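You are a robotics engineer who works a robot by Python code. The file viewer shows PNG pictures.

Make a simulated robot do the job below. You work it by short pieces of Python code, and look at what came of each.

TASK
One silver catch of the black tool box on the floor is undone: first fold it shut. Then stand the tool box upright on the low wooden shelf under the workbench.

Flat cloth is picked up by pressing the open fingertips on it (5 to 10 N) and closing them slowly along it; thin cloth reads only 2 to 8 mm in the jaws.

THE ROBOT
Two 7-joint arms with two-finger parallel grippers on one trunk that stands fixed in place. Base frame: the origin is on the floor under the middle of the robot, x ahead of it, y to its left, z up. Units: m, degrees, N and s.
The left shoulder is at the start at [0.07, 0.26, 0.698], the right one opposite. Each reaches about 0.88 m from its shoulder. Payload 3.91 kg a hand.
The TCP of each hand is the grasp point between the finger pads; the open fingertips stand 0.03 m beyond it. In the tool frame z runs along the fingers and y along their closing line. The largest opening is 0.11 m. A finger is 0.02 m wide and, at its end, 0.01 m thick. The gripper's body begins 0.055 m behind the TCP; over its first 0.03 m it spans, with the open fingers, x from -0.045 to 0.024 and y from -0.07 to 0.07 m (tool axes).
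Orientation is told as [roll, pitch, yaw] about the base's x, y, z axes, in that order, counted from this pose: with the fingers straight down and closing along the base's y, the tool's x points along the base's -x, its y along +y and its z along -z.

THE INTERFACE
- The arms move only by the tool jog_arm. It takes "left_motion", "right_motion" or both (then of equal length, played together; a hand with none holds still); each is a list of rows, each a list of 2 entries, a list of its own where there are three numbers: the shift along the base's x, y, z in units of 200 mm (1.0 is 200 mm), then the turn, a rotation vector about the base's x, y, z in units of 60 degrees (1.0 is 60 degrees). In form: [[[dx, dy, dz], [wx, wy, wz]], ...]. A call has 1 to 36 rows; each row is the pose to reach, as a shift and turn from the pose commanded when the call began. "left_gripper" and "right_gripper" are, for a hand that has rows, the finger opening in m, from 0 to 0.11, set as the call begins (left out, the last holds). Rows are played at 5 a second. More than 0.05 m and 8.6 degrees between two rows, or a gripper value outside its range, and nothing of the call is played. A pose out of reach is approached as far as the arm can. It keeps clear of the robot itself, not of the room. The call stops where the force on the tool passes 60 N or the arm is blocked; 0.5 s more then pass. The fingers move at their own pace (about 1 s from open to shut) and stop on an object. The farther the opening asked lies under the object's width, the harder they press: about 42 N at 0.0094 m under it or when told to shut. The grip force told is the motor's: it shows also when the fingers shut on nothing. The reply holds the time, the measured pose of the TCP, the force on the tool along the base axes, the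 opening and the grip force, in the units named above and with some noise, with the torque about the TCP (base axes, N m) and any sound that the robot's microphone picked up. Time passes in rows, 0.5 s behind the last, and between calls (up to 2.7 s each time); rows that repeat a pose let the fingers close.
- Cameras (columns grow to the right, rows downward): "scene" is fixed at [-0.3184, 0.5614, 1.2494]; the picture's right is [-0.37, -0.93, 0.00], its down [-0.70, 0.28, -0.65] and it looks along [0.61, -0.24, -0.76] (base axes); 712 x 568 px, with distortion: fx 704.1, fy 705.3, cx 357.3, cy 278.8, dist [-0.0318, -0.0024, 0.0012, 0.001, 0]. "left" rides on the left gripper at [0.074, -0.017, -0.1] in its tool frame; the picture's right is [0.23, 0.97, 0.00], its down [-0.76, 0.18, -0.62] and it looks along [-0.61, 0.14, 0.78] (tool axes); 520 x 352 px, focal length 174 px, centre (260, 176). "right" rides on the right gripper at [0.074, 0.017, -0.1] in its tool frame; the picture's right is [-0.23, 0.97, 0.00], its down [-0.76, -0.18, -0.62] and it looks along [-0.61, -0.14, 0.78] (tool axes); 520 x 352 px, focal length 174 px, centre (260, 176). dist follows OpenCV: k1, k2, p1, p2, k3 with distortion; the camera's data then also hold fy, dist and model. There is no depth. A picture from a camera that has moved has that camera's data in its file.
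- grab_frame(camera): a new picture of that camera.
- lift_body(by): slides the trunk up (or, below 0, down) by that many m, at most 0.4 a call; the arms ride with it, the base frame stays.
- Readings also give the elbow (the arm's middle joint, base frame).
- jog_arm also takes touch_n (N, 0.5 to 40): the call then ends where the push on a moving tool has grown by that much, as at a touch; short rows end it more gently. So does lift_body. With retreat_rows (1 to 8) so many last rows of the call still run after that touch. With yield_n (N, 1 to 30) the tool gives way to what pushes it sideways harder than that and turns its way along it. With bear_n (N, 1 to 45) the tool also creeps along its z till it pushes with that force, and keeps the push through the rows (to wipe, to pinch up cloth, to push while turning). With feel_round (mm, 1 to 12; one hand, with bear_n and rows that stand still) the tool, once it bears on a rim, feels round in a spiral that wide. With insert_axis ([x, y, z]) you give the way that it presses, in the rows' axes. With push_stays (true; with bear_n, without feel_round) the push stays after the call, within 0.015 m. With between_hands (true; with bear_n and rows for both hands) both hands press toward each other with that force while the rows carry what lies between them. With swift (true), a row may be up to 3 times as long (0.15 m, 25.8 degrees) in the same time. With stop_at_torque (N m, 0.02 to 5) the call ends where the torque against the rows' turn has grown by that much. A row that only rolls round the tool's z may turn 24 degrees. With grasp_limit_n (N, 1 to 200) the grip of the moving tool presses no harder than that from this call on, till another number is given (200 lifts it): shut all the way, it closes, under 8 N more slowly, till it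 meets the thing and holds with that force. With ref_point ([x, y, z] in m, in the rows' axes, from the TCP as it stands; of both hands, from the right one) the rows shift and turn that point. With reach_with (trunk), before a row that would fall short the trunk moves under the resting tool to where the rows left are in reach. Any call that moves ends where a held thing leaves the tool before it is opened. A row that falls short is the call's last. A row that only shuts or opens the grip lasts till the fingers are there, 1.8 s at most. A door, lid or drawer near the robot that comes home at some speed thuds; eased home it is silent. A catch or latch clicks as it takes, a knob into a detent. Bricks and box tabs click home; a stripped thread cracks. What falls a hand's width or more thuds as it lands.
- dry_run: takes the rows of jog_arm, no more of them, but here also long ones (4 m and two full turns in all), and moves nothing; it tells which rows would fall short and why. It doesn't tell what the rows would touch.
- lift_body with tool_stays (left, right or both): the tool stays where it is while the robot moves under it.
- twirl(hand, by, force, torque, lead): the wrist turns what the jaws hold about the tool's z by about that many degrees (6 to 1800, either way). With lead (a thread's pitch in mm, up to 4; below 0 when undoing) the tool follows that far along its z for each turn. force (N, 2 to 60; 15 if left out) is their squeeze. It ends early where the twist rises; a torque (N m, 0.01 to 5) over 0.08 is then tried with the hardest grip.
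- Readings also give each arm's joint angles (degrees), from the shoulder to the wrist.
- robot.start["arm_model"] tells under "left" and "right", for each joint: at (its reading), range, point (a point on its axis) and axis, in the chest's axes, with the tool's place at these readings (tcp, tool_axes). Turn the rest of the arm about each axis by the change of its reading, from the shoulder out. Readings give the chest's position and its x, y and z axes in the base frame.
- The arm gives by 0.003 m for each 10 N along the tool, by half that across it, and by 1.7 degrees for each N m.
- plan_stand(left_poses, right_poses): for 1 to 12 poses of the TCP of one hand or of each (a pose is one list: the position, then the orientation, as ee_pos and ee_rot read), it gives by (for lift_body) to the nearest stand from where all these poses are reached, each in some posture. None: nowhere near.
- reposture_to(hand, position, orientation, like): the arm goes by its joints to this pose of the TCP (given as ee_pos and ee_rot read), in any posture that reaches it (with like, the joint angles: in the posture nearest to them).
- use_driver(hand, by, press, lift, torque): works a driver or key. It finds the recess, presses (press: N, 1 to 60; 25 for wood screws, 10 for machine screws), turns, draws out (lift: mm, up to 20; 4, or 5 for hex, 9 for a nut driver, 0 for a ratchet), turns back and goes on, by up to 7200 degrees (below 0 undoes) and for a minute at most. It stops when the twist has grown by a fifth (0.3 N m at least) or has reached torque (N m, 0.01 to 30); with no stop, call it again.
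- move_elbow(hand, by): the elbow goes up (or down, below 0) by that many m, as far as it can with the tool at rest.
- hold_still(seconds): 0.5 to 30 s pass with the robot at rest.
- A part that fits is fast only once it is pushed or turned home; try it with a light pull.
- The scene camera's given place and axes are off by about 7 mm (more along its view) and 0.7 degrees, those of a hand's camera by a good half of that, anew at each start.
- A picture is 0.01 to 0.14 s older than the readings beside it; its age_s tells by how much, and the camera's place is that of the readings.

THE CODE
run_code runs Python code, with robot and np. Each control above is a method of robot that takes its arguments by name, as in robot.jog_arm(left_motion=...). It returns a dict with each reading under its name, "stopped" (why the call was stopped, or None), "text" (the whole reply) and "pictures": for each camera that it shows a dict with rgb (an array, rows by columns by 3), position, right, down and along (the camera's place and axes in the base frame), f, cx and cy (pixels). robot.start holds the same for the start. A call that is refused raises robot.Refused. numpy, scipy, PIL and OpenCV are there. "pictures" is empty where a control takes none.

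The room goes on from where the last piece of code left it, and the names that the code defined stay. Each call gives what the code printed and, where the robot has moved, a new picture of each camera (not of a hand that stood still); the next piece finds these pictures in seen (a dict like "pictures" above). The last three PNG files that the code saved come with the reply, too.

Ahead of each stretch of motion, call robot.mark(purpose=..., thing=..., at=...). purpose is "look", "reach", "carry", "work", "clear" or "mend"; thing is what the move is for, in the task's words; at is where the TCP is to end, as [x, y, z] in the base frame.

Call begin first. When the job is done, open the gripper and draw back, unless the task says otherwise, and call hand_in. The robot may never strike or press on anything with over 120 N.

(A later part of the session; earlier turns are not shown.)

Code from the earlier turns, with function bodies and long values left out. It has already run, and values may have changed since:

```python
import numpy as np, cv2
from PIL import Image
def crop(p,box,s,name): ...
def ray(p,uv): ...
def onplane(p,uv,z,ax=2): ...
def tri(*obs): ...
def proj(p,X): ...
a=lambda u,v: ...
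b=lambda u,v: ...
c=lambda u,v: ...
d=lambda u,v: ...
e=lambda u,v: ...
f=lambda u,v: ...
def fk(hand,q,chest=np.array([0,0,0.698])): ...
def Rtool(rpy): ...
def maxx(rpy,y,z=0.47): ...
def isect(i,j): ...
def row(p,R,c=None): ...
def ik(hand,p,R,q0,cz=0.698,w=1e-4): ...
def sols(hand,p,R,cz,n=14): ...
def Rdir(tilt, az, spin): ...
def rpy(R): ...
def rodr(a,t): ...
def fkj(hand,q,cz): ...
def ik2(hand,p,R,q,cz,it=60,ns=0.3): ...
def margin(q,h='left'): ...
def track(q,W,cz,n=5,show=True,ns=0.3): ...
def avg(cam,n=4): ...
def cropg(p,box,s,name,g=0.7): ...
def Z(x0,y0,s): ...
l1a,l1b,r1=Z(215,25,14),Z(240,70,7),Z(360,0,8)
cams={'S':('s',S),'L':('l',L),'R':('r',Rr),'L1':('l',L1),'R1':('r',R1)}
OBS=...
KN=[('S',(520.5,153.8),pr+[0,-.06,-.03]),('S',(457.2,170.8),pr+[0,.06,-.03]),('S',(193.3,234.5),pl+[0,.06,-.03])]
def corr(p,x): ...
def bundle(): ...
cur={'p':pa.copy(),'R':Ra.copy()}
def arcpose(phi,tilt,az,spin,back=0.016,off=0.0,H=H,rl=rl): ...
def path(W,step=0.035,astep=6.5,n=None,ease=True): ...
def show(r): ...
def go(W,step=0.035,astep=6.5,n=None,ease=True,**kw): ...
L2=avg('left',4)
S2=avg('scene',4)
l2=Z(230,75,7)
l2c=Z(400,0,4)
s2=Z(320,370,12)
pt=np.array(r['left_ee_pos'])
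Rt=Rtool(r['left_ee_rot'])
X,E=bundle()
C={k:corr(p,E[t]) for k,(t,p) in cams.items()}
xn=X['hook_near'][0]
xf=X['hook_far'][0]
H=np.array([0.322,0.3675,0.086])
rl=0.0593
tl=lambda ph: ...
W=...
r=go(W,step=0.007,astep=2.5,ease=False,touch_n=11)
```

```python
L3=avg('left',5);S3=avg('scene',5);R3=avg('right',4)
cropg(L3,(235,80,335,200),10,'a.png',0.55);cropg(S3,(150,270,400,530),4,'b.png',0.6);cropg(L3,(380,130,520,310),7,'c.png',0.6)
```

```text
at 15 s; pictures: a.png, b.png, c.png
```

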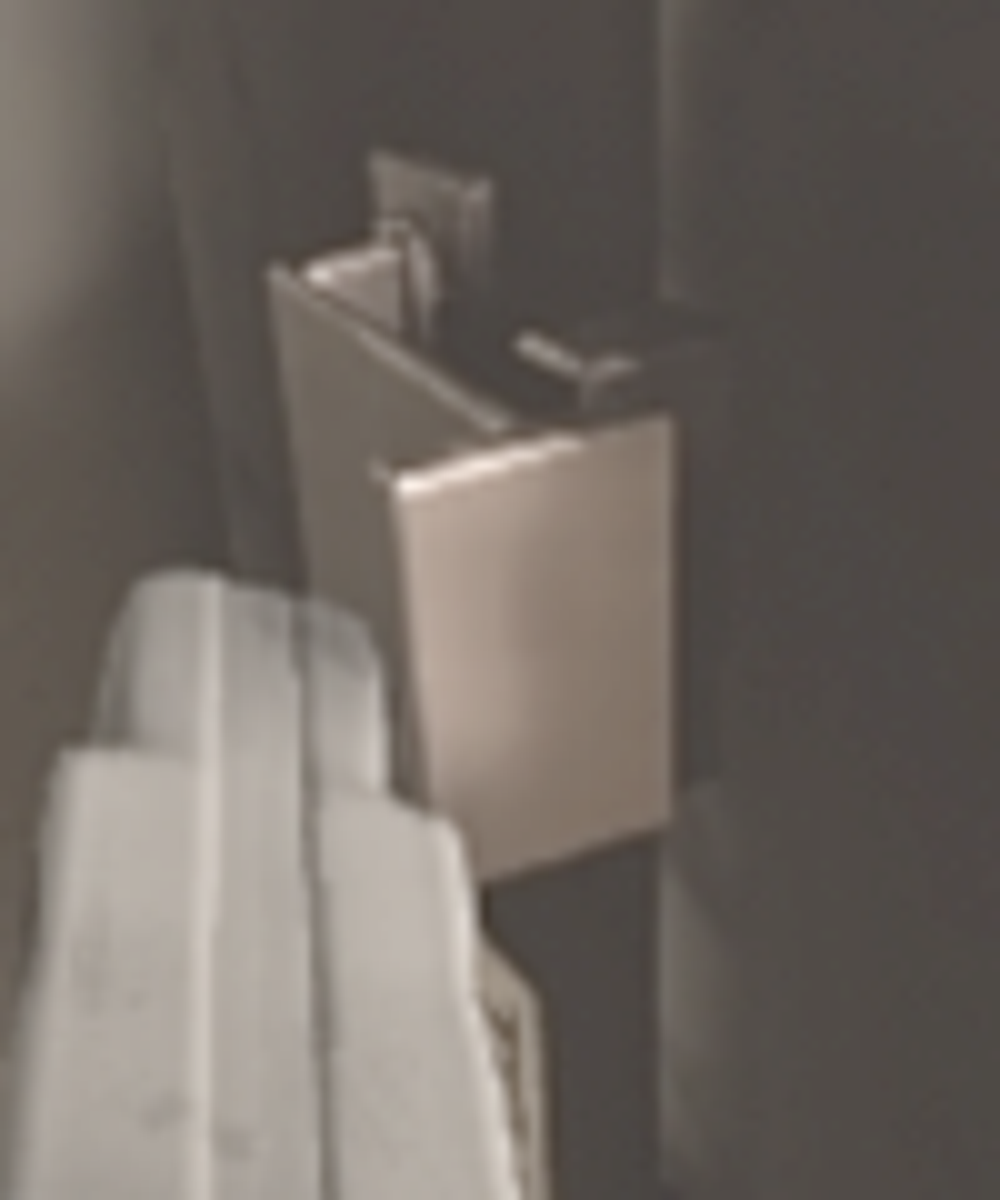

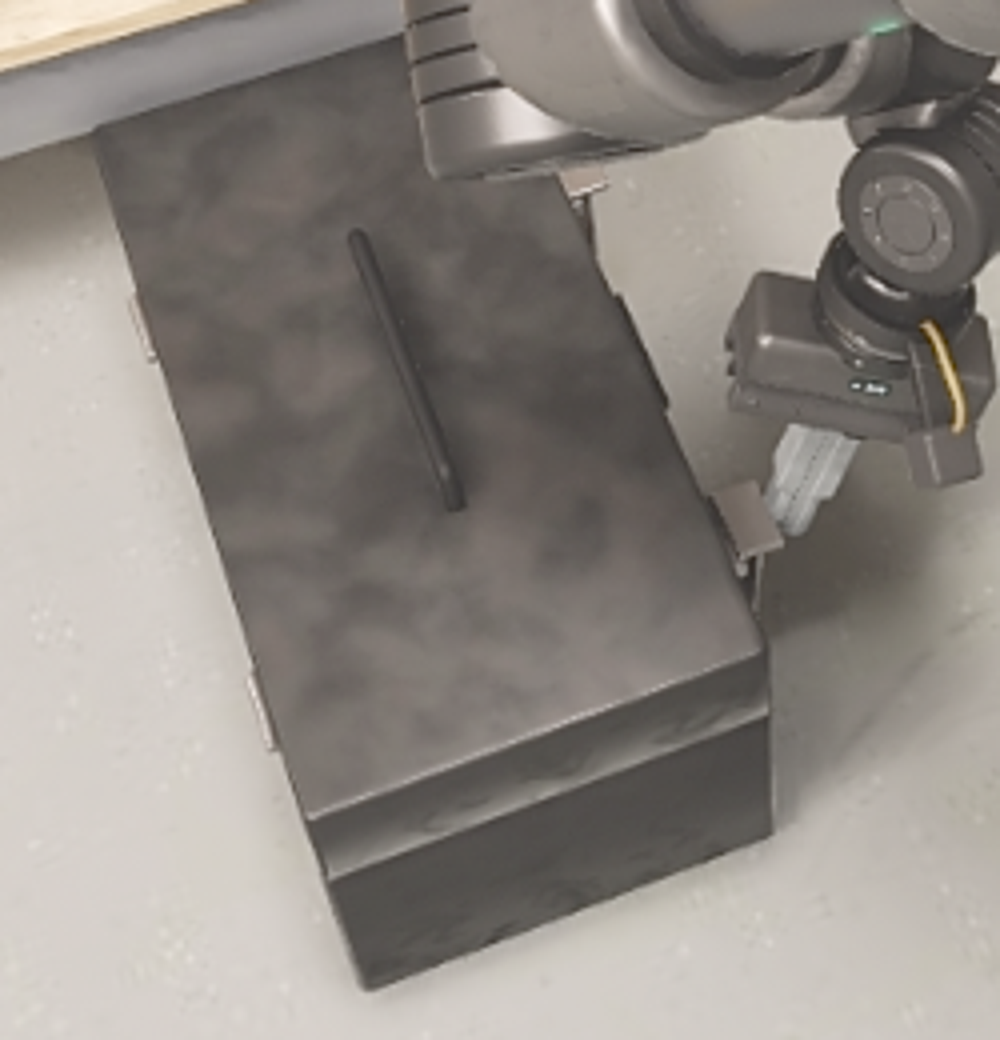

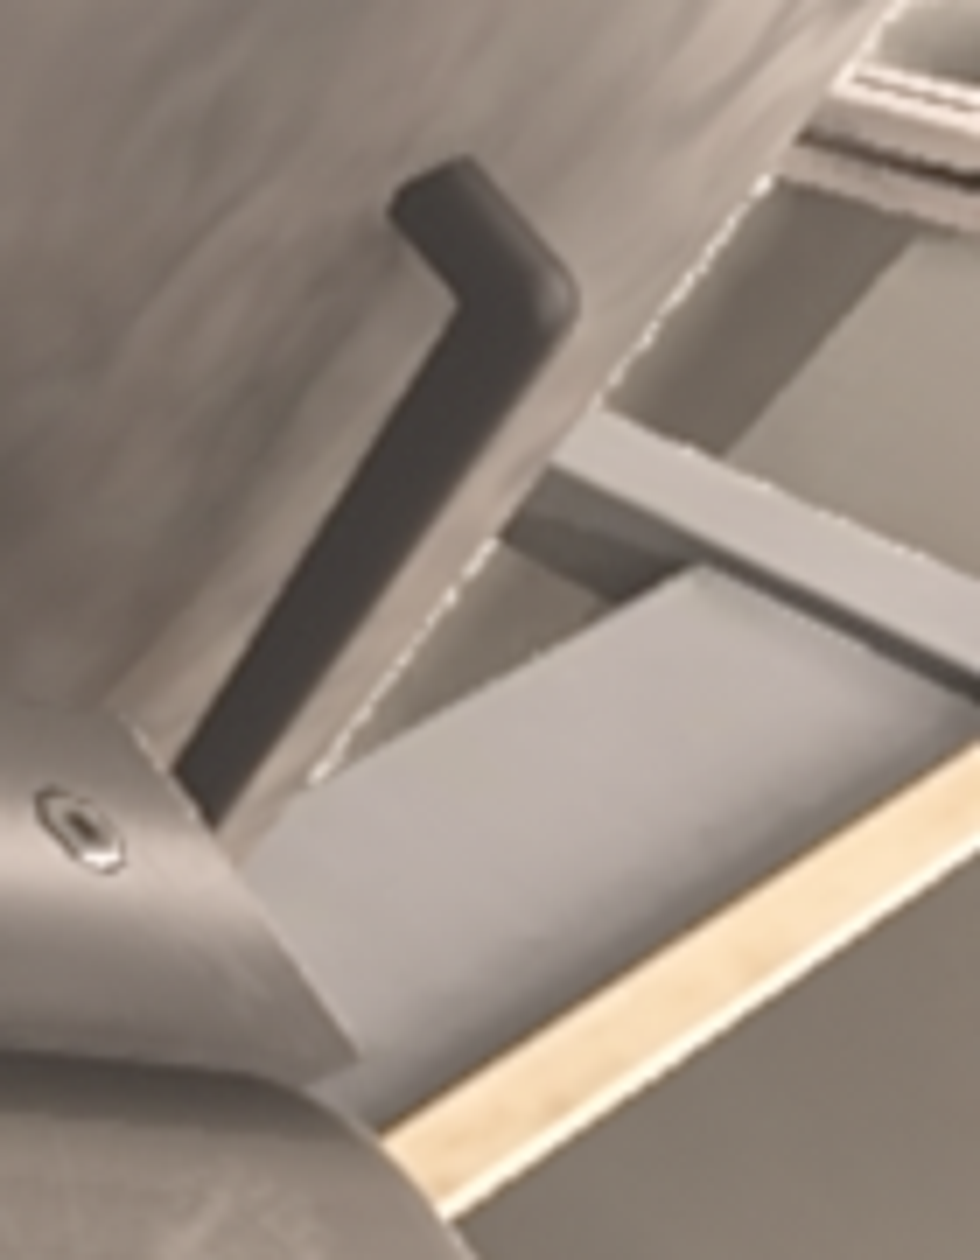

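```python
CL,CS=corr(L3,E['l']),corr(S3,E['s']);l3=Z(235,80,10);s3=Z(150,270,4);l3c=Z(380,130,7)
t,res=tri((CL,l3(395,490)),(CS,s3(786,541)));print('lip near',t,res)
for nm,uv in (('hook end',(675,420)),('plate bottom',(280,272)),('plate top',(500,428)),('keeper',(590,375)),('pin',(400,230))):print(nm,onplane(CL,l3(*uv),t[0]-(0.003 if nm in('keeper','pin') else 0),0))
print('other lip',onplane(CS,s3(608,184),0.1415),'this lip',onplane(CS,s3(786,541),0.1415))
cs=[onplane(CS,s3(*uv),0.179) for uv in ((308,820),(762,650),(93,130))];print(cs,'centre',(cs[1]+cs[2])/2,'yaw',np.degrees(np.arctan2(*(cs[2]-cs[0])[1::-1])))
hn=tri((CL,l3c(522,298)),(CS,s3(446,473)));print('handle near bend',hn,'foot',tri((CL,l3c(432,185)),(CS,s3(455,503))))
print('far bend',onplane(CS,s3(357,238),hn[0][2]))
yb=hn[0][1]
print('bar top/bottom',onplane(CL,l3c(400,570),yb+.001,1),onplane(CL,l3c(320,520),yb+.001,1))
print('wood',onplane(CL,l3c(440,1222),0.626,0),onplane(CL,l3c(380,1140),0.626,0),onplane(CL,l3c(705,565),0.626,0))
```

```text
lip near [0.2989 0.3439 0.1445] [0.0003, 0.0003]
hook end [0.2989 0.3638 0.1467]
plate bottom [0.2989 0.3567 0.0932]
plate top [0.2989 0.3541 0.1401]
keeper [0.2959 0.3597 0.1427]
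pin [0.2959 0.3657 0.1001]
other lip [0.5239 0.3535 0.1415] this lip [0.3002 0.3433 0.1415]
[array([0.2286, 0.5794, 0.179 ]), array([0.2333, 0.3792, 0.179 ]), array([0.6206, 0.5867, 0.179 ])] centre [0.427  0.4829 0.179 ] yaw 1.062084438260561
handle near bend (array([0.3586, 0.4809, 0.192 ]), [0.0003, 0.0003]) foot (array([0.3499, 0.4807, 0.1793]), [0.0007, 0.0007])
far bend [0.4985 0.4835 0.192 ]
bar top/bottom [0.4018 0.4819 0.1968] [0.4014 0.4819 0.1866]
wood [0.626  0.5696 0.2448] [0.626  0.5752 0.229 ] [0.626  0.8371 0.162 ]
at 15 s; pictures: none, as the robot has not moved
```

```python
pin=onplane(CL,l3(400,230),0.086);print('pin',pin,'keeper',onplane(CL,l3(590,375),0.134))
for x in (0.302,0.304,0.306):
    pts=[onplane(CL,l3(*uv),x,0) for uv in ((395,490),(675,420),(280,272),(500,428))]
    print(x,pts,'top slope',np.degrees(np.arctan2(*(pts[1]-pts[0])[2:0:-1])),'plate',np.degrees(np.arctan2(-(pts[3]-pts[2])[1],(pts[3]-pts[2])[2])))
A=Image.fromarray((255*(S3['rgb']/255.)**.6).astype(np.uint8)).crop((315,380,360,430)).resize((720,800),Image.BICUBIC)
B=Image.fromarray((255*(S2['rgb']/255.)**.6).astype(np.uint8)).crop((272,292,317,342)).resize((720,800),Image.BICUBIC)
im=Image.new('RGB',(1440,800));im.paste(A,(0,0));im.paste(B,(720,0));im.save('a.png')
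```

```text
pin [0.2999 0.372  0.086 ] keeper [0.2994 0.3647 0.134 ]
0.302 [array([0.302 , 0.3467, 0.1382]), array([0.302 , 0.3683, 0.1398]), array([0.302 , 0.3607, 0.0825]), array([0.302 , 0.3579, 0.1327])] top slope 4.283684811342888 plate 3.188098987425859
0.304 [array([0.304 , 0.3487, 0.1337]), array([0.304 , 0.3711, 0.1354]), array([0.304 , 0.3632, 0.0757]), array([0.304 , 0.3603, 0.128 ])] top slope 4.2836848113427735 plate 3.188098987425916
0.306 [array([0.306 , 0.3506, 0.1292]), array([0.306 , 0.374 , 0.1309]), array([0.306 , 0.3657, 0.0689]), array([0.306 , 0.3627, 0.1233])] top slope 4.2836848113428605 plate 3.1880989874259105
at 15 s; pictures: a.png
```

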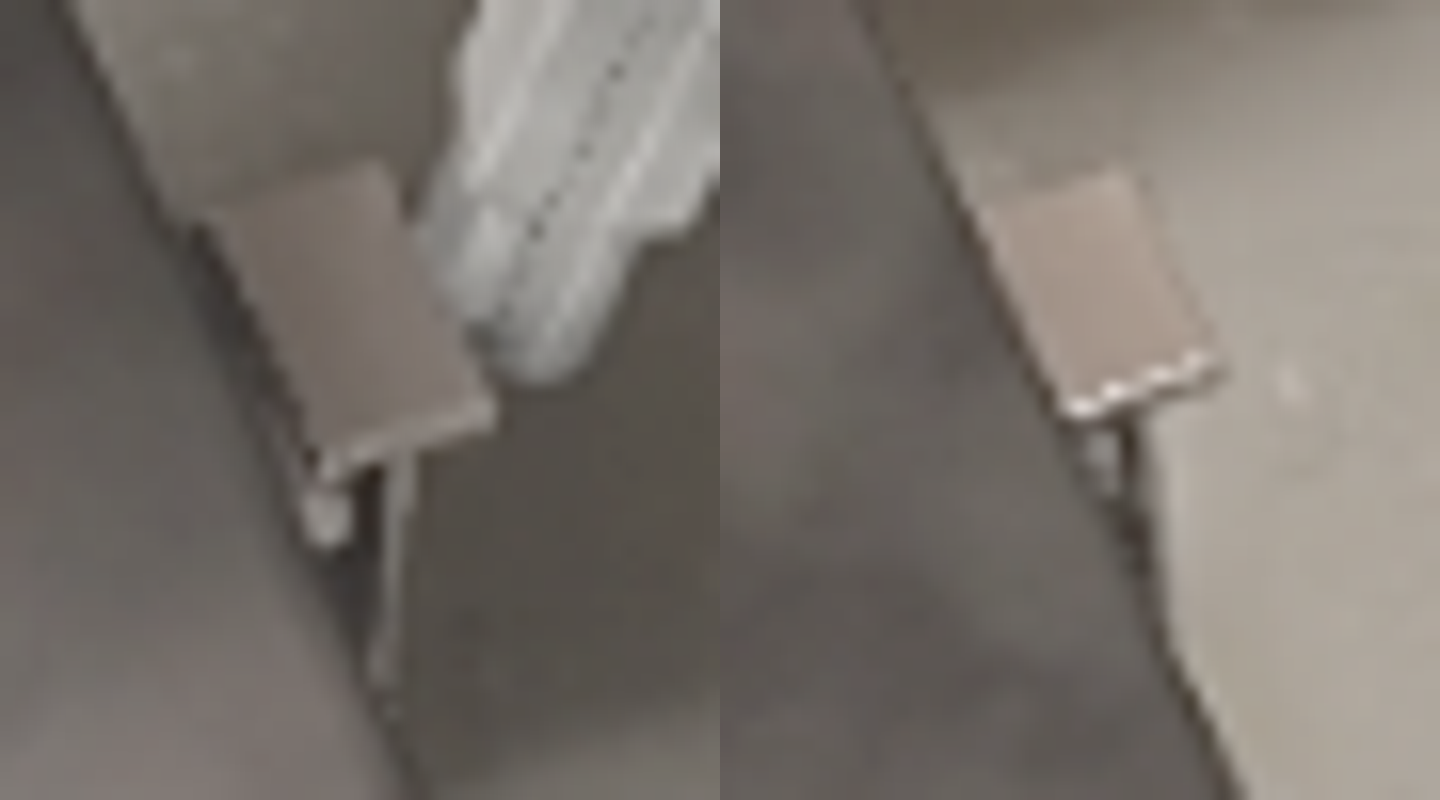

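```python
pp=cur['p']+[0,0.0062,0.0022]
robot.mark(purpose='work',thing='undone silver catch of the tool box',at=pp.tolist())
r=go([(pp,cur['R'])],n=3,touch_n=8)
L4=avg('left',5);S4=avg('scene',5)
cropg(L4,(235,80,335,200),10,'a.png',0.55);cropg(S4,(150,270,400,530),4,'b.png',0.6)
```

```text
3 rows; stopped: None
clock: 16.2
left_ee_pos: [0.3224, 0.3329, 0.1515]
left_ee_rot: [19.3, 8.8, -18.6]
left_wrist_force: [-0.5, -3.3, 1.0]
left_moment: [-0.03, -0.02, 0.04]
left_finger_gap: 0.0
left_finger_force: 32.7
left_joint angles: [41.5, 31.6, -99.2, 81.7, -67.5, -47.5, 124.0]
left_elbow: [0.2896, 0.4283, 0.5402]
left joints allow a turn about the tool's z of: [320.0, -260.0]
chest position: [0.0003, 0.0001, 0.7984]
at 16 s; pictures: scene, left, a.png, b.png
```

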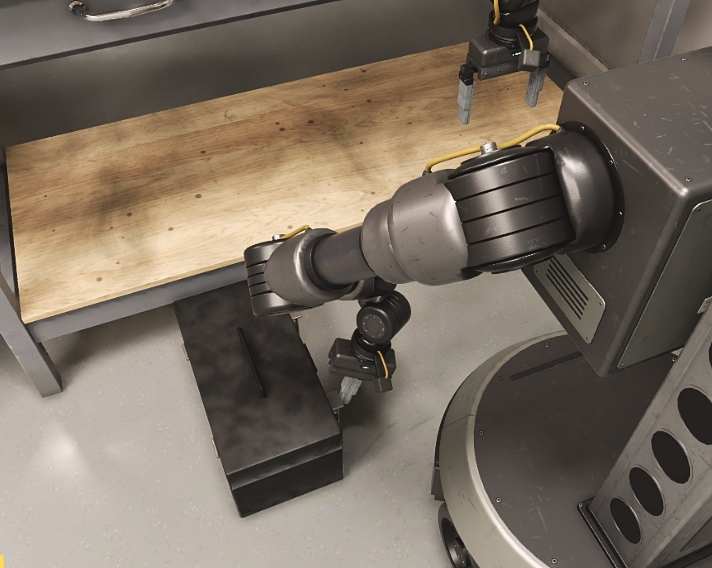

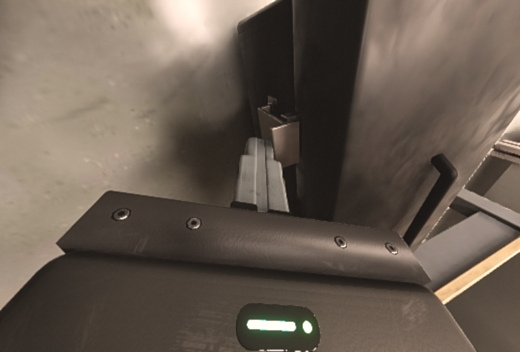

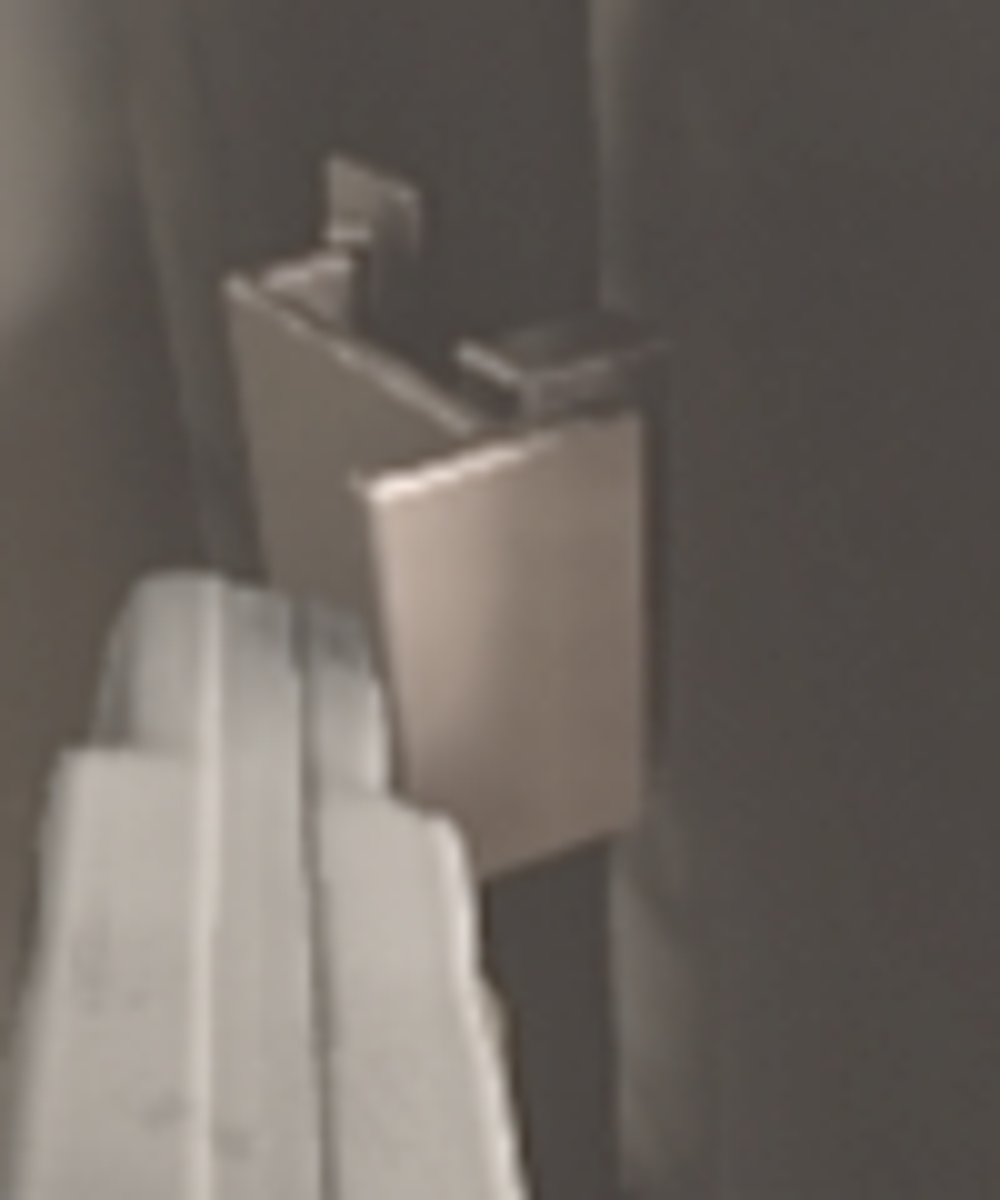

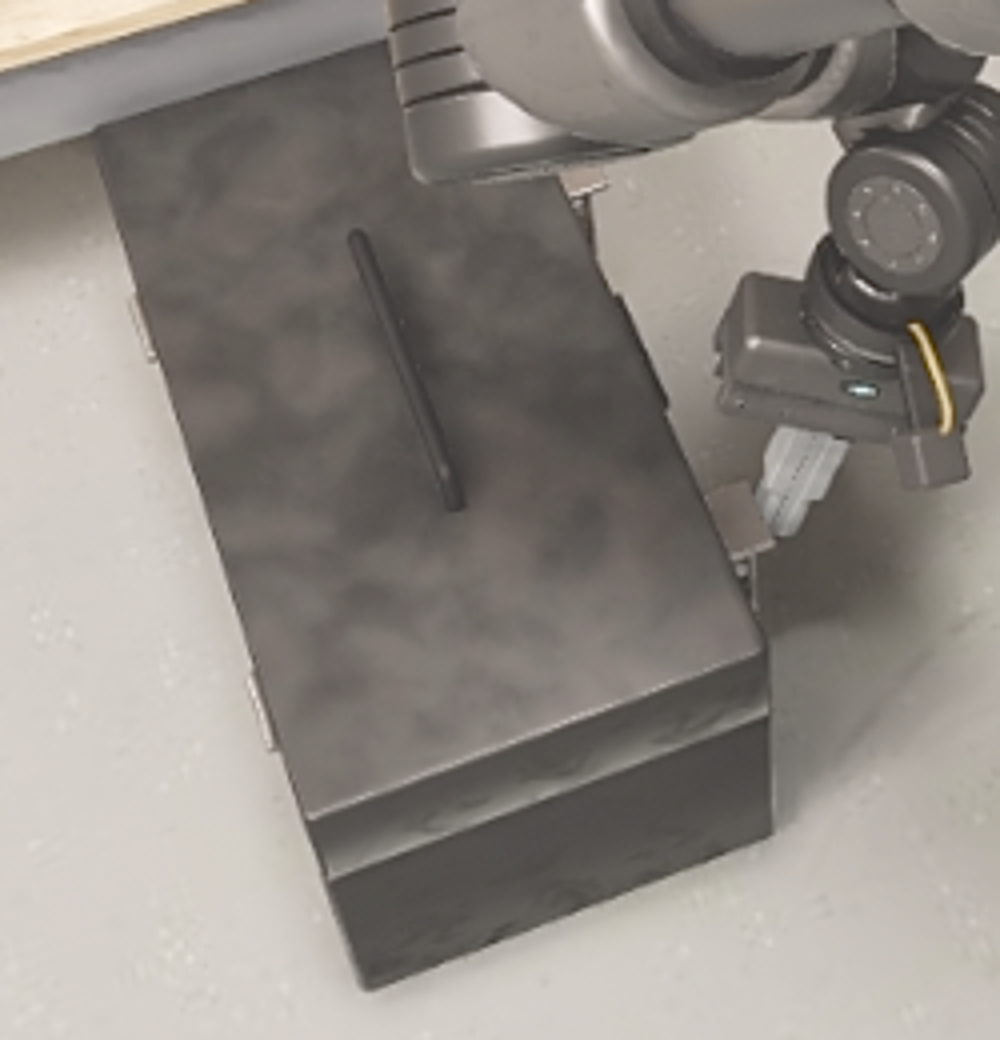

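```python
CL,CS=corr(L4,E['l']),corr(S4,E['s'])
pts=[onplane(CL,l3(*uv),0.301,0) for uv in ((367,494),(640,413),(232,283),(470,428))]
print(pts,'top slope',np.degrees(np.arctan2(*(pts[1]-pts[0])[2:0:-1])),'plate',np.degrees(np.arctan2(-(pts[3]-pts[2])[1],(pts[3]-pts[2])[2])))
for x in (0.61,0.626,0.65):print('drawer',onplane(CS,(0,69),x,0),onplane(CS,(340,0),x,0))
Rg=Rtool([0,-45,1]);pg=np.array([0.414,0.482,0.208])
for dz in (0,0.1,0.18):
  o=np.array([0,0,dz])
  for ytop in (0.48,0.56):
    W=[([0.33,0.325,0.21],Rdir(17,80,-16)),([0.37,0.39,0.265],Rdir(22,30,-8)),([0.405,0.48,0.25],Rg),(pg+o,Rg),(np.array([0.385,0.49,0.28])+o,Rg),(np.array([0.385,ytop,0.48])+o,Rg),(np.array([0.58,ytop-0.04,0.48])+o,Rg),(np.array([0.845,0.36,0.48])+o,Rg),(np.array([0.845,0.36,0.445])+o,Rg)]
    print(dz,ytop,robot.dry_run(left_motion=[row(p,R) for p,R in W])['text'])
    if (dz,ytop) in ((0,0.48),(0.18,0.56)):track(np.array(r['left_joint angles']),W,0.798,ns=0.1)
```

```text
[array([0.301 , 0.3488, 0.1413]), array([0.301 , 0.3707, 0.1406]), array([0.301 , 0.3593, 0.0868]), array([0.301 , 0.3599, 0.135 ])] top slope -1.8620856340200382 plate -0.6917685398798434
drawer [0.61   0.7099 0.7401] [0.61   0.2262 0.7402]
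drawer [0.626  0.7124 0.7312] [0.626  0.2204 0.7314]
drawer [0.65   0.7162 0.718 ] [0.65   0.2117 0.7181]
0 0.48 every row is in reach
[0.33  0.325 0.21 ] [  52   36 -109   99  -68  -47  141] err 0.0 m 15 elbow [0.32 0.46 0.59] j5 [0.37 0.28 0.45]
[0.37  0.39  0.265] [  53   57 -108  111  -37  -55  118] err 0.0 m 20 elbow [0.25 0.56 0.65] j5 [0.33 0.4  0.5 ]
[0.405 0.48  0.25 ] [  33   66 -107   95   31  -28   83] err 0.0 m 31 elbow [0.16 0.59 0.64] j5 [0.22 0.51 0.43]
[0.414 0.482 0.208] [  28   60 -102   84   30  -24   84] err 0.0 m 40 elbow [0.16 0.57 0.61] j5 [0.23 0.51 0.39]
[0.385 0.49  0.28 ] [ 26  72 -98 102  30 -28  79] err 0.0 m 42 elbow [0.13 0.61 0.66] j5 [0.2  0.52 0.46]
[0.385 0.48  0.48 ] [ 39  96 -85 133   2 -38  90] err 0.0 m 11 elbow [0.07 0.64 0.81] j5 [0.21 0.52 0.66]
[0.58 0.44 0.48] [ 55  68 -71 108 -36 -37 106] err 0.0 m 14 elbow [0.21 0.6  0.71] j5 [0.41 0.48 0.67]
[0.845 0.36  0.48 ] [ 75  20 -75  25 -35 -12  81] err 0.0 m 22 elbow [0.43 0.36 0.71] j5 [0.65 0.37 0.67]
[0.845 0.36  0.445] [  76   13 -111   15  -25    8  109] err 0.0001 m 8 elbow [0.43 0.32 0.7 ] j5 [0.65 0.35 0.63]
0 0.56 every row is in reach
0.1 0.48 every row is in reach
0.1 0.56 every row is in reach
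0.18 0.48 every row is in reach
0.18 0.56 every row is in reach
[0.33  0.325 0.21 ] [  52   36 -109   99  -68  -47  141] err 0.0 m 15 elbow [0.32 0.46 0.59] j5 [0.37 0.28 0.45]
[0.37  0.39  0.265] [  53   57 -108  111  -37  -55  118] err 0.0 m 20 elbow [0.25 0.56 0.65] j5 [0.33 0.4  0.5 ]
[0.405 0.48  0.25 ] [  33   66 -107   95   31  -28   83] err 0.0 m 31 elbow [0.16 0.59 0.64] j5 [0.22 0.51 0.43]
[0.414 0.482 0.388] [ 42  83 -98 118  14 -35  84] err 0.0 m 25 elbow [0.12 0.63 0.74] j5 [0.23 0.52 0.56]
[0.385 0.49  0.46 ] [ 43  94 -93 129   6 -36  87] err 0.0 m 14 elbow [0.07 0.64 0.8 ] j5 [0.2  0.53 0.64]
[0.385 0.56  0.66 ] [ 53 115 -58 131 -37  -9 113] err 0.0 m 10 elbow [-0.03  0.62  0.89] j5 [0.2  0.57 0.85]
[0.58 0.52 0.66] [ 63  72 -40 104 -73 -22 110] err 0.0 m 11 elbow [0.2  0.61 0.76] j5 [0.4  0.54 0.85]
[0.845 0.36  0.66 ] [ 90  24 -69  35 -54 -21  86] err 0.0 m 11 elbow [0.43 0.39 0.81] j5 [0.66 0.39 0.84]
[0.845 0.36  0.625] [ 87  25 -71  36 -51 -20  88] err 0.0 m 30 elbow [0.43 0.39 0.79] j5 [0.66 0.38 0.81]
at 16 s; pictures: scene
```

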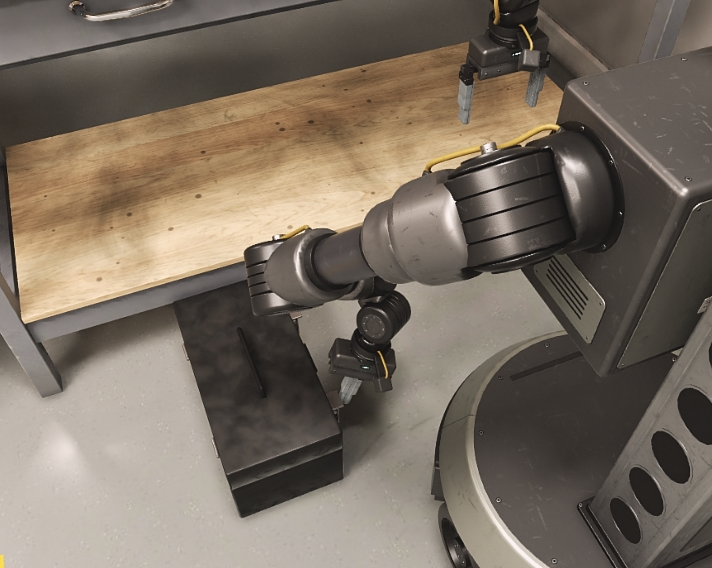

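```python
Rg=Rtool([0,-50,1]);pg=np.array([0.4135,0.482,0.207])
pc=[0.33,0.322,0.22]
robot.mark(purpose='clear',thing='silver catch of the tool box',at=pc)
r=go([([0.323,0.321,0.165],Rdir(20,93,-20)),(pc,Rdir(17,75,-16))],step=0.02,ease=False)
robot.mark(purpose='reach',thing='handle of the black tool box',at=pg.tolist())
r=go([([0.365,0.39,0.265],Rdir(24,22,-8)),([0.405,0.475,0.252],Rtool([0,-46,0])),(pg+[0,0,0.012],Rg)],step=0.03,astep=6,left_gripper=0.04)
L5=avg('left',4);S5=avg('scene',4)
cropg(L5,(0,0,520,352),3,'a.png',0.7)
```

```text
4 rows; stopped: None
clock: 17.4
left_ee_pos: [0.3313, 0.3214, 0.2209]
left_ee_rot: [17.1, 0.0, -15.8]
left_wrist_force: [-0.1, -0.3, 0.4]
left_moment: [-0.03, -0.01, 0.02]
left_finger_gap: 0.0
left_finger_force: 32.8
left_joint angles: [46.1, 37.9, -98.3, 101.0, -74.8, -51.9, 140.4]
left_elbow: [0.2954, 0.4688, 0.5743]
left joints allow a turn about the tool's z of: [330.0, -40.0]
chest position: [0.0005, -0.0, 0.7983]
11 rows; stopped: None
clock: 20.1
left_ee_pos: [0.4153, 0.4815, 0.2214]
left_ee_rot: [0.0, -50.0, 0.7]
left_wrist_force: [-0.4, 0.8, 0.0]
left_moment: [0.0, -0.01, 0.01]
left_finger_gap: 0.04
left_finger_force: 0.0
left_joint angles: [26.9, 60.3, -103.5, 84.7, 38.1, -23.6, 81.5]
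left_elbow: [0.1597, 0.5733, 0.6031]
left joints allow a turn about the tool's z of: [270.0, -100.0]
chest position: [0.0004, 0.0001, 0.7983]
at 20 s; pictures: scene, left, a.png
```

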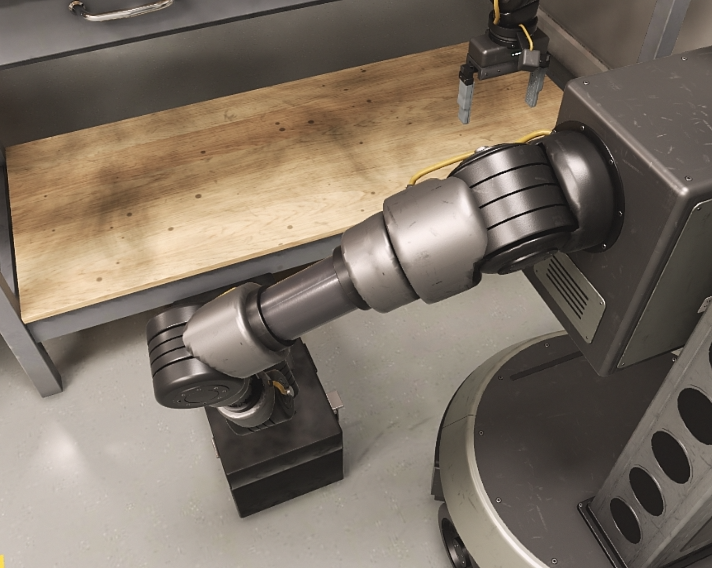

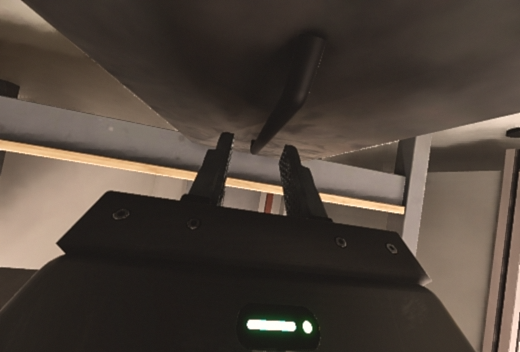

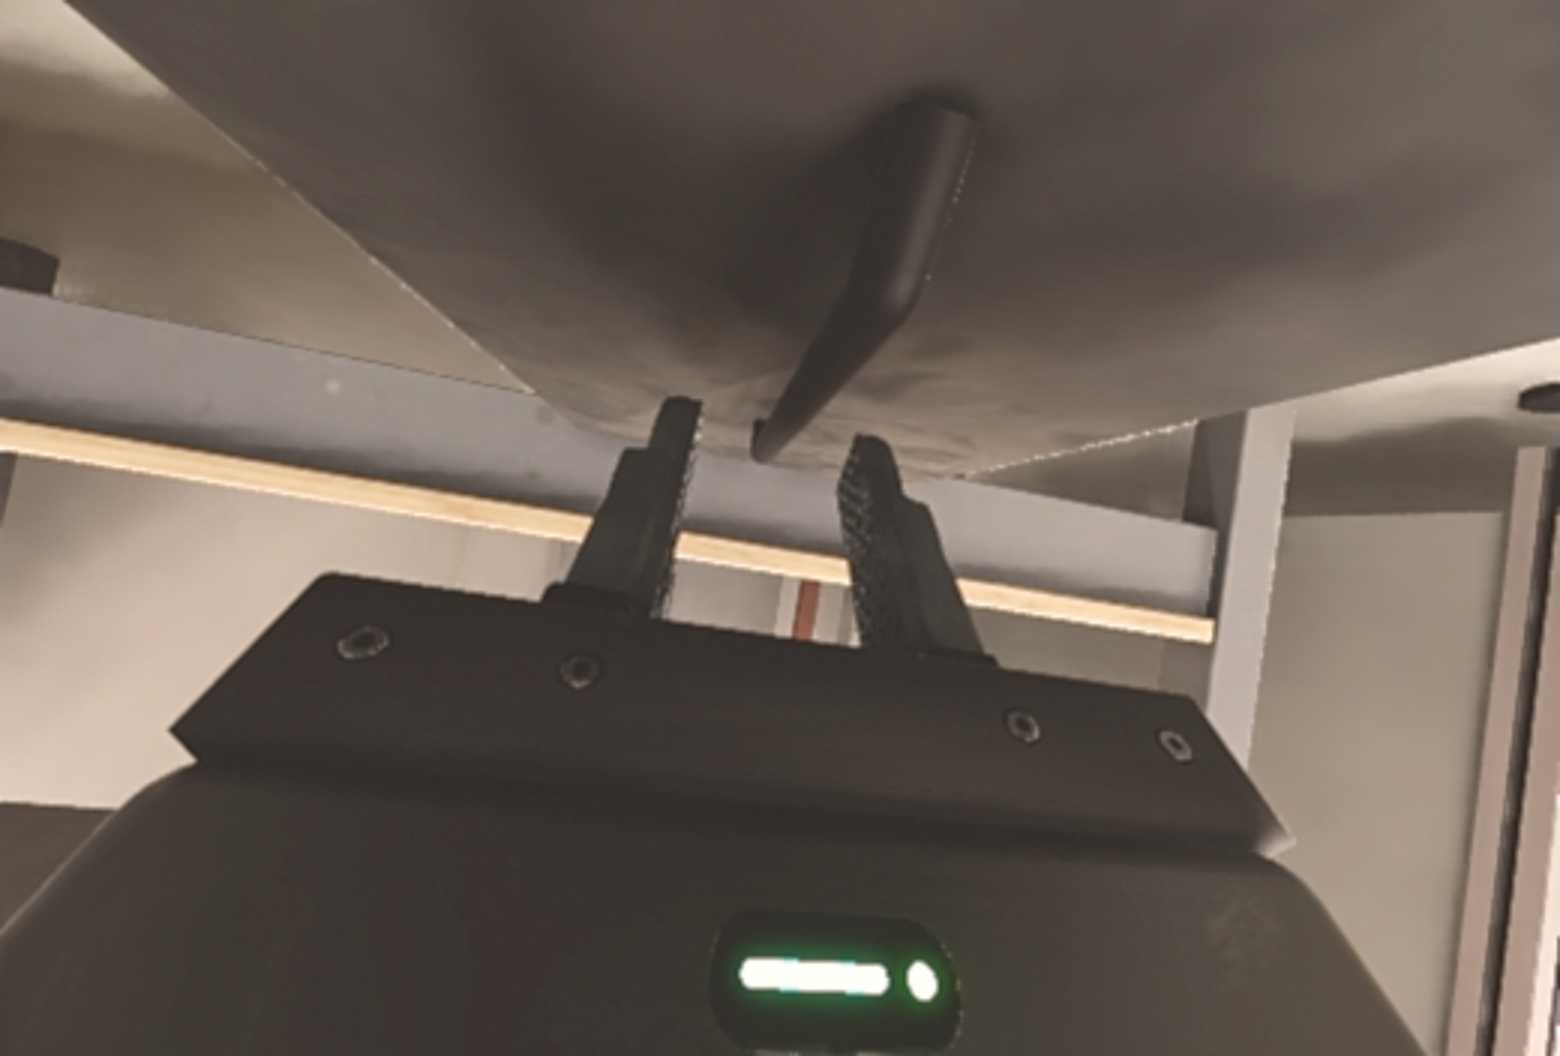

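```python
CL=corr(L5,E['l']);l5=Z(0,0,3)
print('near bend',onplane(CL,l5(880,295),0.3586,0),'foot',onplane(CL,l5(935,115),0.35,0),'far bend',onplane(CL,l5(764,450),0.4985,0))
print('tips',onplane(CL,l5(702,401),0.431,0),onplane(CL,l5(857,434),0.431,0))
print('shelf',onplane(CL,l5(1212,643),0.626,0),onplane(CL,l5(0,450),0.626,0))
```

```text
near bend [0.3586 0.4821 0.1942] foot [0.35   0.4826 0.177 ] far bend [0.4985 0.4848 0.1917]
tips [0.431  0.46   0.1944] [0.431  0.5022 0.1946]
shelf [0.626  0.8509 0.2451] [0.626  0.1076 0.2458]
at 20 s; pictures: none, as the robot has not moved
```

```python
r=go([(np.array([0.413,0.4835,0.204]),Rg)],n=4,touch_n=2.5)
```

```text
4 rows; stopped: None
clock: 21.3
left_ee_pos: [0.4136, 0.4819, 0.2056]
left_ee_rot: [0.2, -50.1, 0.8]
left_wrist_force: [-1.0, 0.2, 1.7]
left_moment: [-0.05, -0.02, -0.02]
left_finger_gap: 0.04
left_finger_force: 0.0
left_joint angles: [25.5, 58.3, -103.1, 80.9, 38.7, -22.2, 82.5]
left_elbow: [0.1595, 0.5668, 0.5921]
left joints allow a turn about the tool's z of: [270.0, -100.0]
chest position: [0.0003, -0.0, 0.7983]
at 21 s; pictures: scene, left
```

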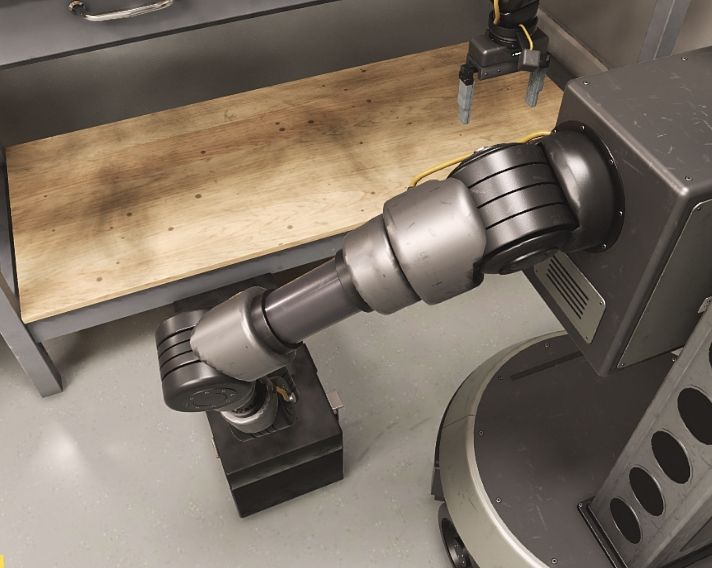

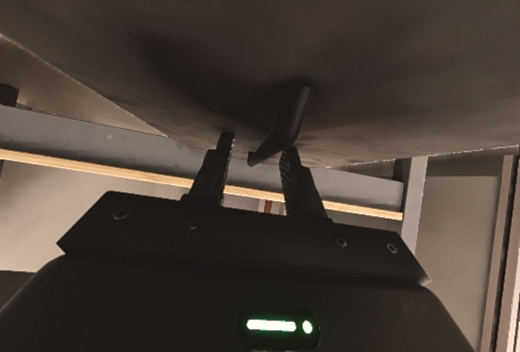

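```python
r=go([(cur['p']+[0,0,0.001],Rg)],n=1,left_gripper=0.0)
if r and 0.004<r['left_finger_gap']<0.014:
    p1=np.array([0.385,0.485,0.235])
    robot.mark(purpose='carry',thing='black tool box',at=[0.845,0.37,0.45])
    r=go([([0.405,0.4835,0.216],Rg),(p1,Rg)],n=6)
    L6=avg('left',3);R6=avg('right',3);cropg(L6,(130,40,390,216),5,'a.png',0.6)
```

```text
1 rows; stopped: None
clock: 22.1
left_ee_pos: [0.4126, 0.4831, 0.2072]
left_ee_rot: [0.2, -50.1, 0.8]
left_wrist_force: [-1.0, 1.8, -0.5]
left_moment: [0.03, -0.01, -0.01]
left_finger_gap: 0.0093
left_finger_force: 42.3
left_joint angles: [25.4, 58.5, -103.1, 81.1, 38.9, -22.2, 82.4]
left_elbow: [0.1584, 0.5672, 0.5934]
left joints allow a turn about the tool's z of: [270.0, -100.0]
chest position: [0.0004, 0.0002, 0.7982]
6 rows; stopped: None
clock: 24.6
left_ee_pos: [0.3847, 0.4855, 0.2338]
left_ee_rot: [-0.2, -49.6, 0.9]
left_wrist_force: [-0.6, -0.2, -16.0]
left_moment: [0.13, 0.28, 0.01]
left_finger_gap: 0.0093
left_finger_force: 42.3
left_joint angles: [25.5, 63.6, -105.9, 90.2, 42.8, -24.7, 78.9]
left_elbow: [0.1449, 0.5886, 0.6202]
left joints allow a turn about the tool's z of: [260.0, -100.0]
chest position: [0.0011, 0.0015, 0.7997]
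at 25 s; pictures: scene, left, a.png
```

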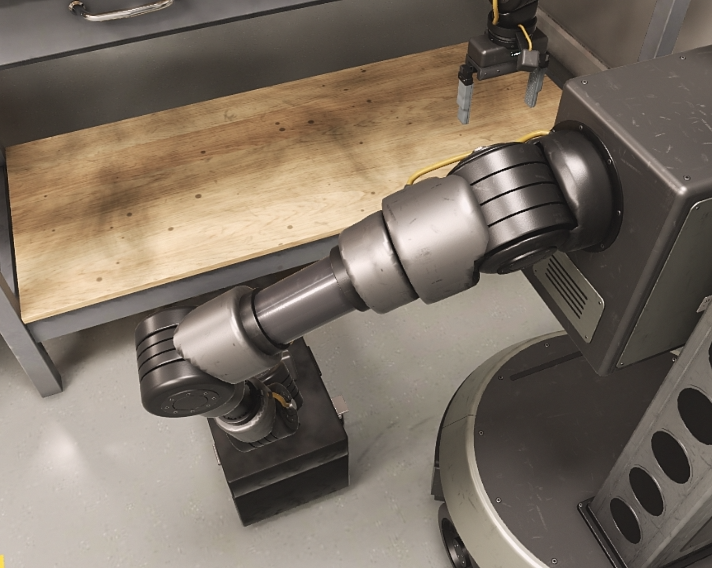

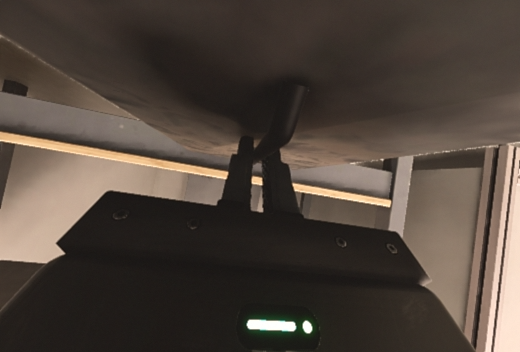

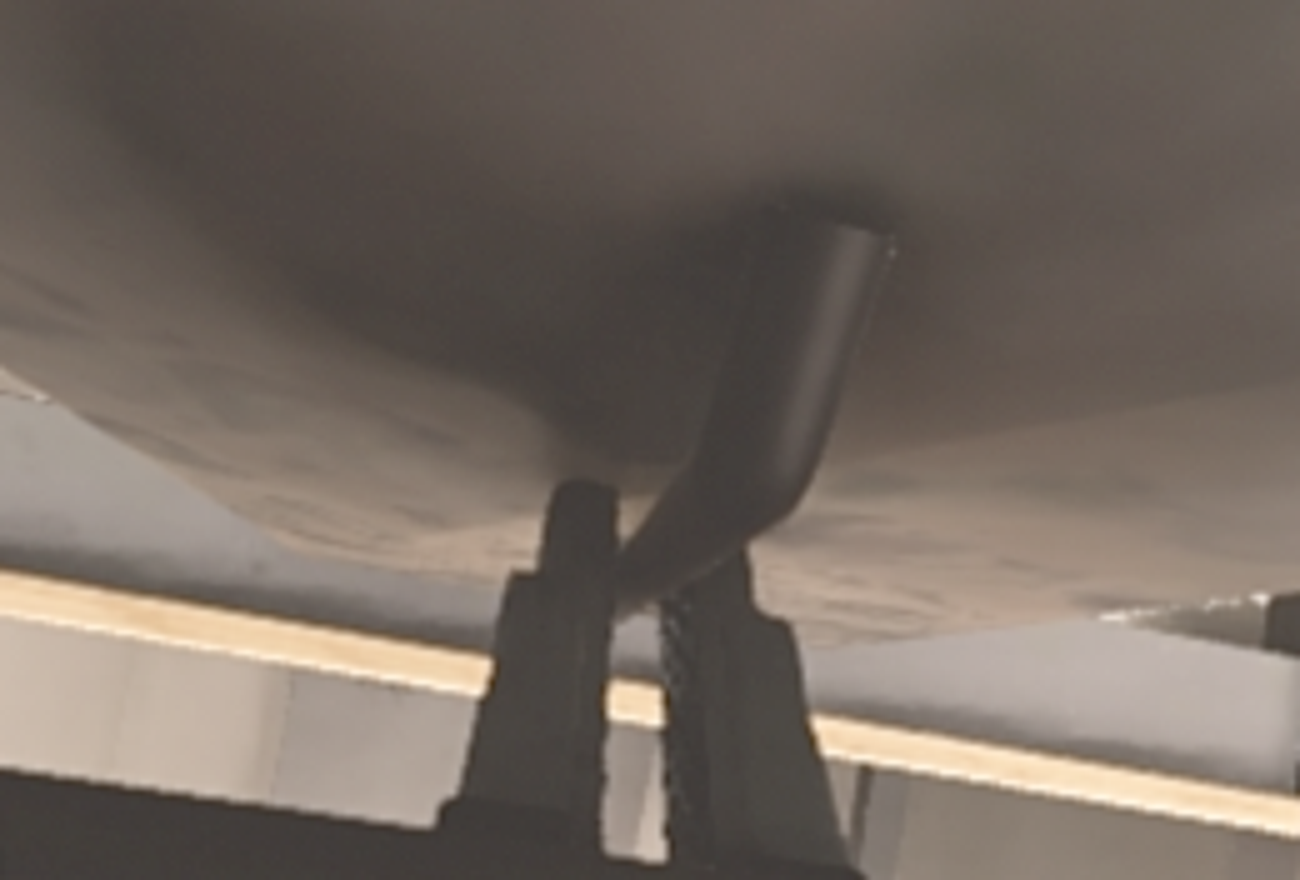

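```python
W=[([0.385,0.495,0.36],Rg),([0.39,0.50,0.45],Rg),([0.42,0.495,0.478],Rg),([0.50,0.47,0.48],Rg),([0.64,0.42,0.475],Rg)]
rows=path(W,step=0.027)
print(np.array([cur['p']+0.2*np.array(x[0]) for x in rows]))
print(robot.dry_run(left_motion=rows+[row([0.84,0.37,0.47],Rg)])['text'])
```

```text
[[0.385  0.4861 0.2468]
 [0.385  0.4881 0.2691]
 [0.385  0.4903 0.2953]
 [0.385  0.4923 0.3216]
 [0.385  0.4942 0.3478]
 [0.3851 0.496  0.3745]
 [0.386  0.4979 0.4024]
 [0.3877 0.4995 0.4292]
 [0.3905 0.5    0.4523]
 [0.4091 0.497  0.4738]
 [0.4321 0.4921 0.4787]
 [0.4571 0.4846 0.4795]
 [0.4834 0.4756 0.4799]
 [0.5088 0.4671 0.48  ]
 [0.5337 0.4587 0.4797]
 [0.5585 0.45   0.4792]
 [0.5833 0.4412 0.4783]
 [0.608  0.4321 0.4771]
 [0.6289 0.4242 0.4758]
 [0.64   0.42   0.475 ]]
every row is in reach
at 25 s; pictures: scene
```

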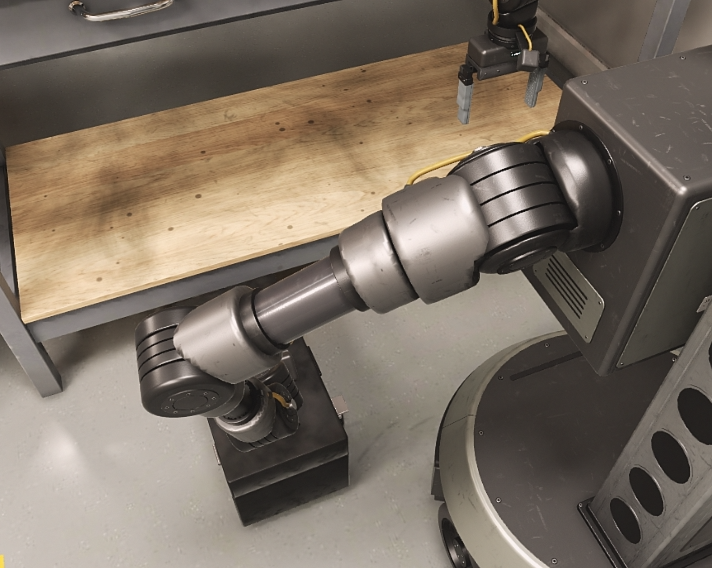

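```python
W=[([0.383,0.495,0.36],Rg),([0.385,0.50,0.46],Rg),([0.41,0.497,0.487],Rg),([0.50,0.47,0.487],Rg),([0.64,0.42,0.475],Rg)]
r=go(W,step=0.027)
print(robot.grab_frame(camera='right')['text'][:0])
R7=avg('right',2);Image.fromarray(R7['rgb']).resize((1040,704)).save('a.png')
```

```text
21 rows; stopped: None
clock: 30.0
left_ee_pos: [0.6373, 0.4196, 0.4706]
left_ee_rot: [-0.3, -49.1, 1.2]
left_wrist_force: [-1.0, 0.2, -18.1]
left_moment: [0.1, 0.63, -0.02]
left_finger_gap: 0.0093
left_finger_force: 42.3
left_joint angles: [60.0, 61.1, -77.6, 98.7, -27.2, -37.0, 101.2]
left_elbow: [0.2555, 0.5764, 0.6998]
left joints allow a turn about the tool's z of: [290.0, -80.0]
chest position: [0.0026, 0.0014, 0.7983]
at 30 s; pictures: scene, left, a.png
```

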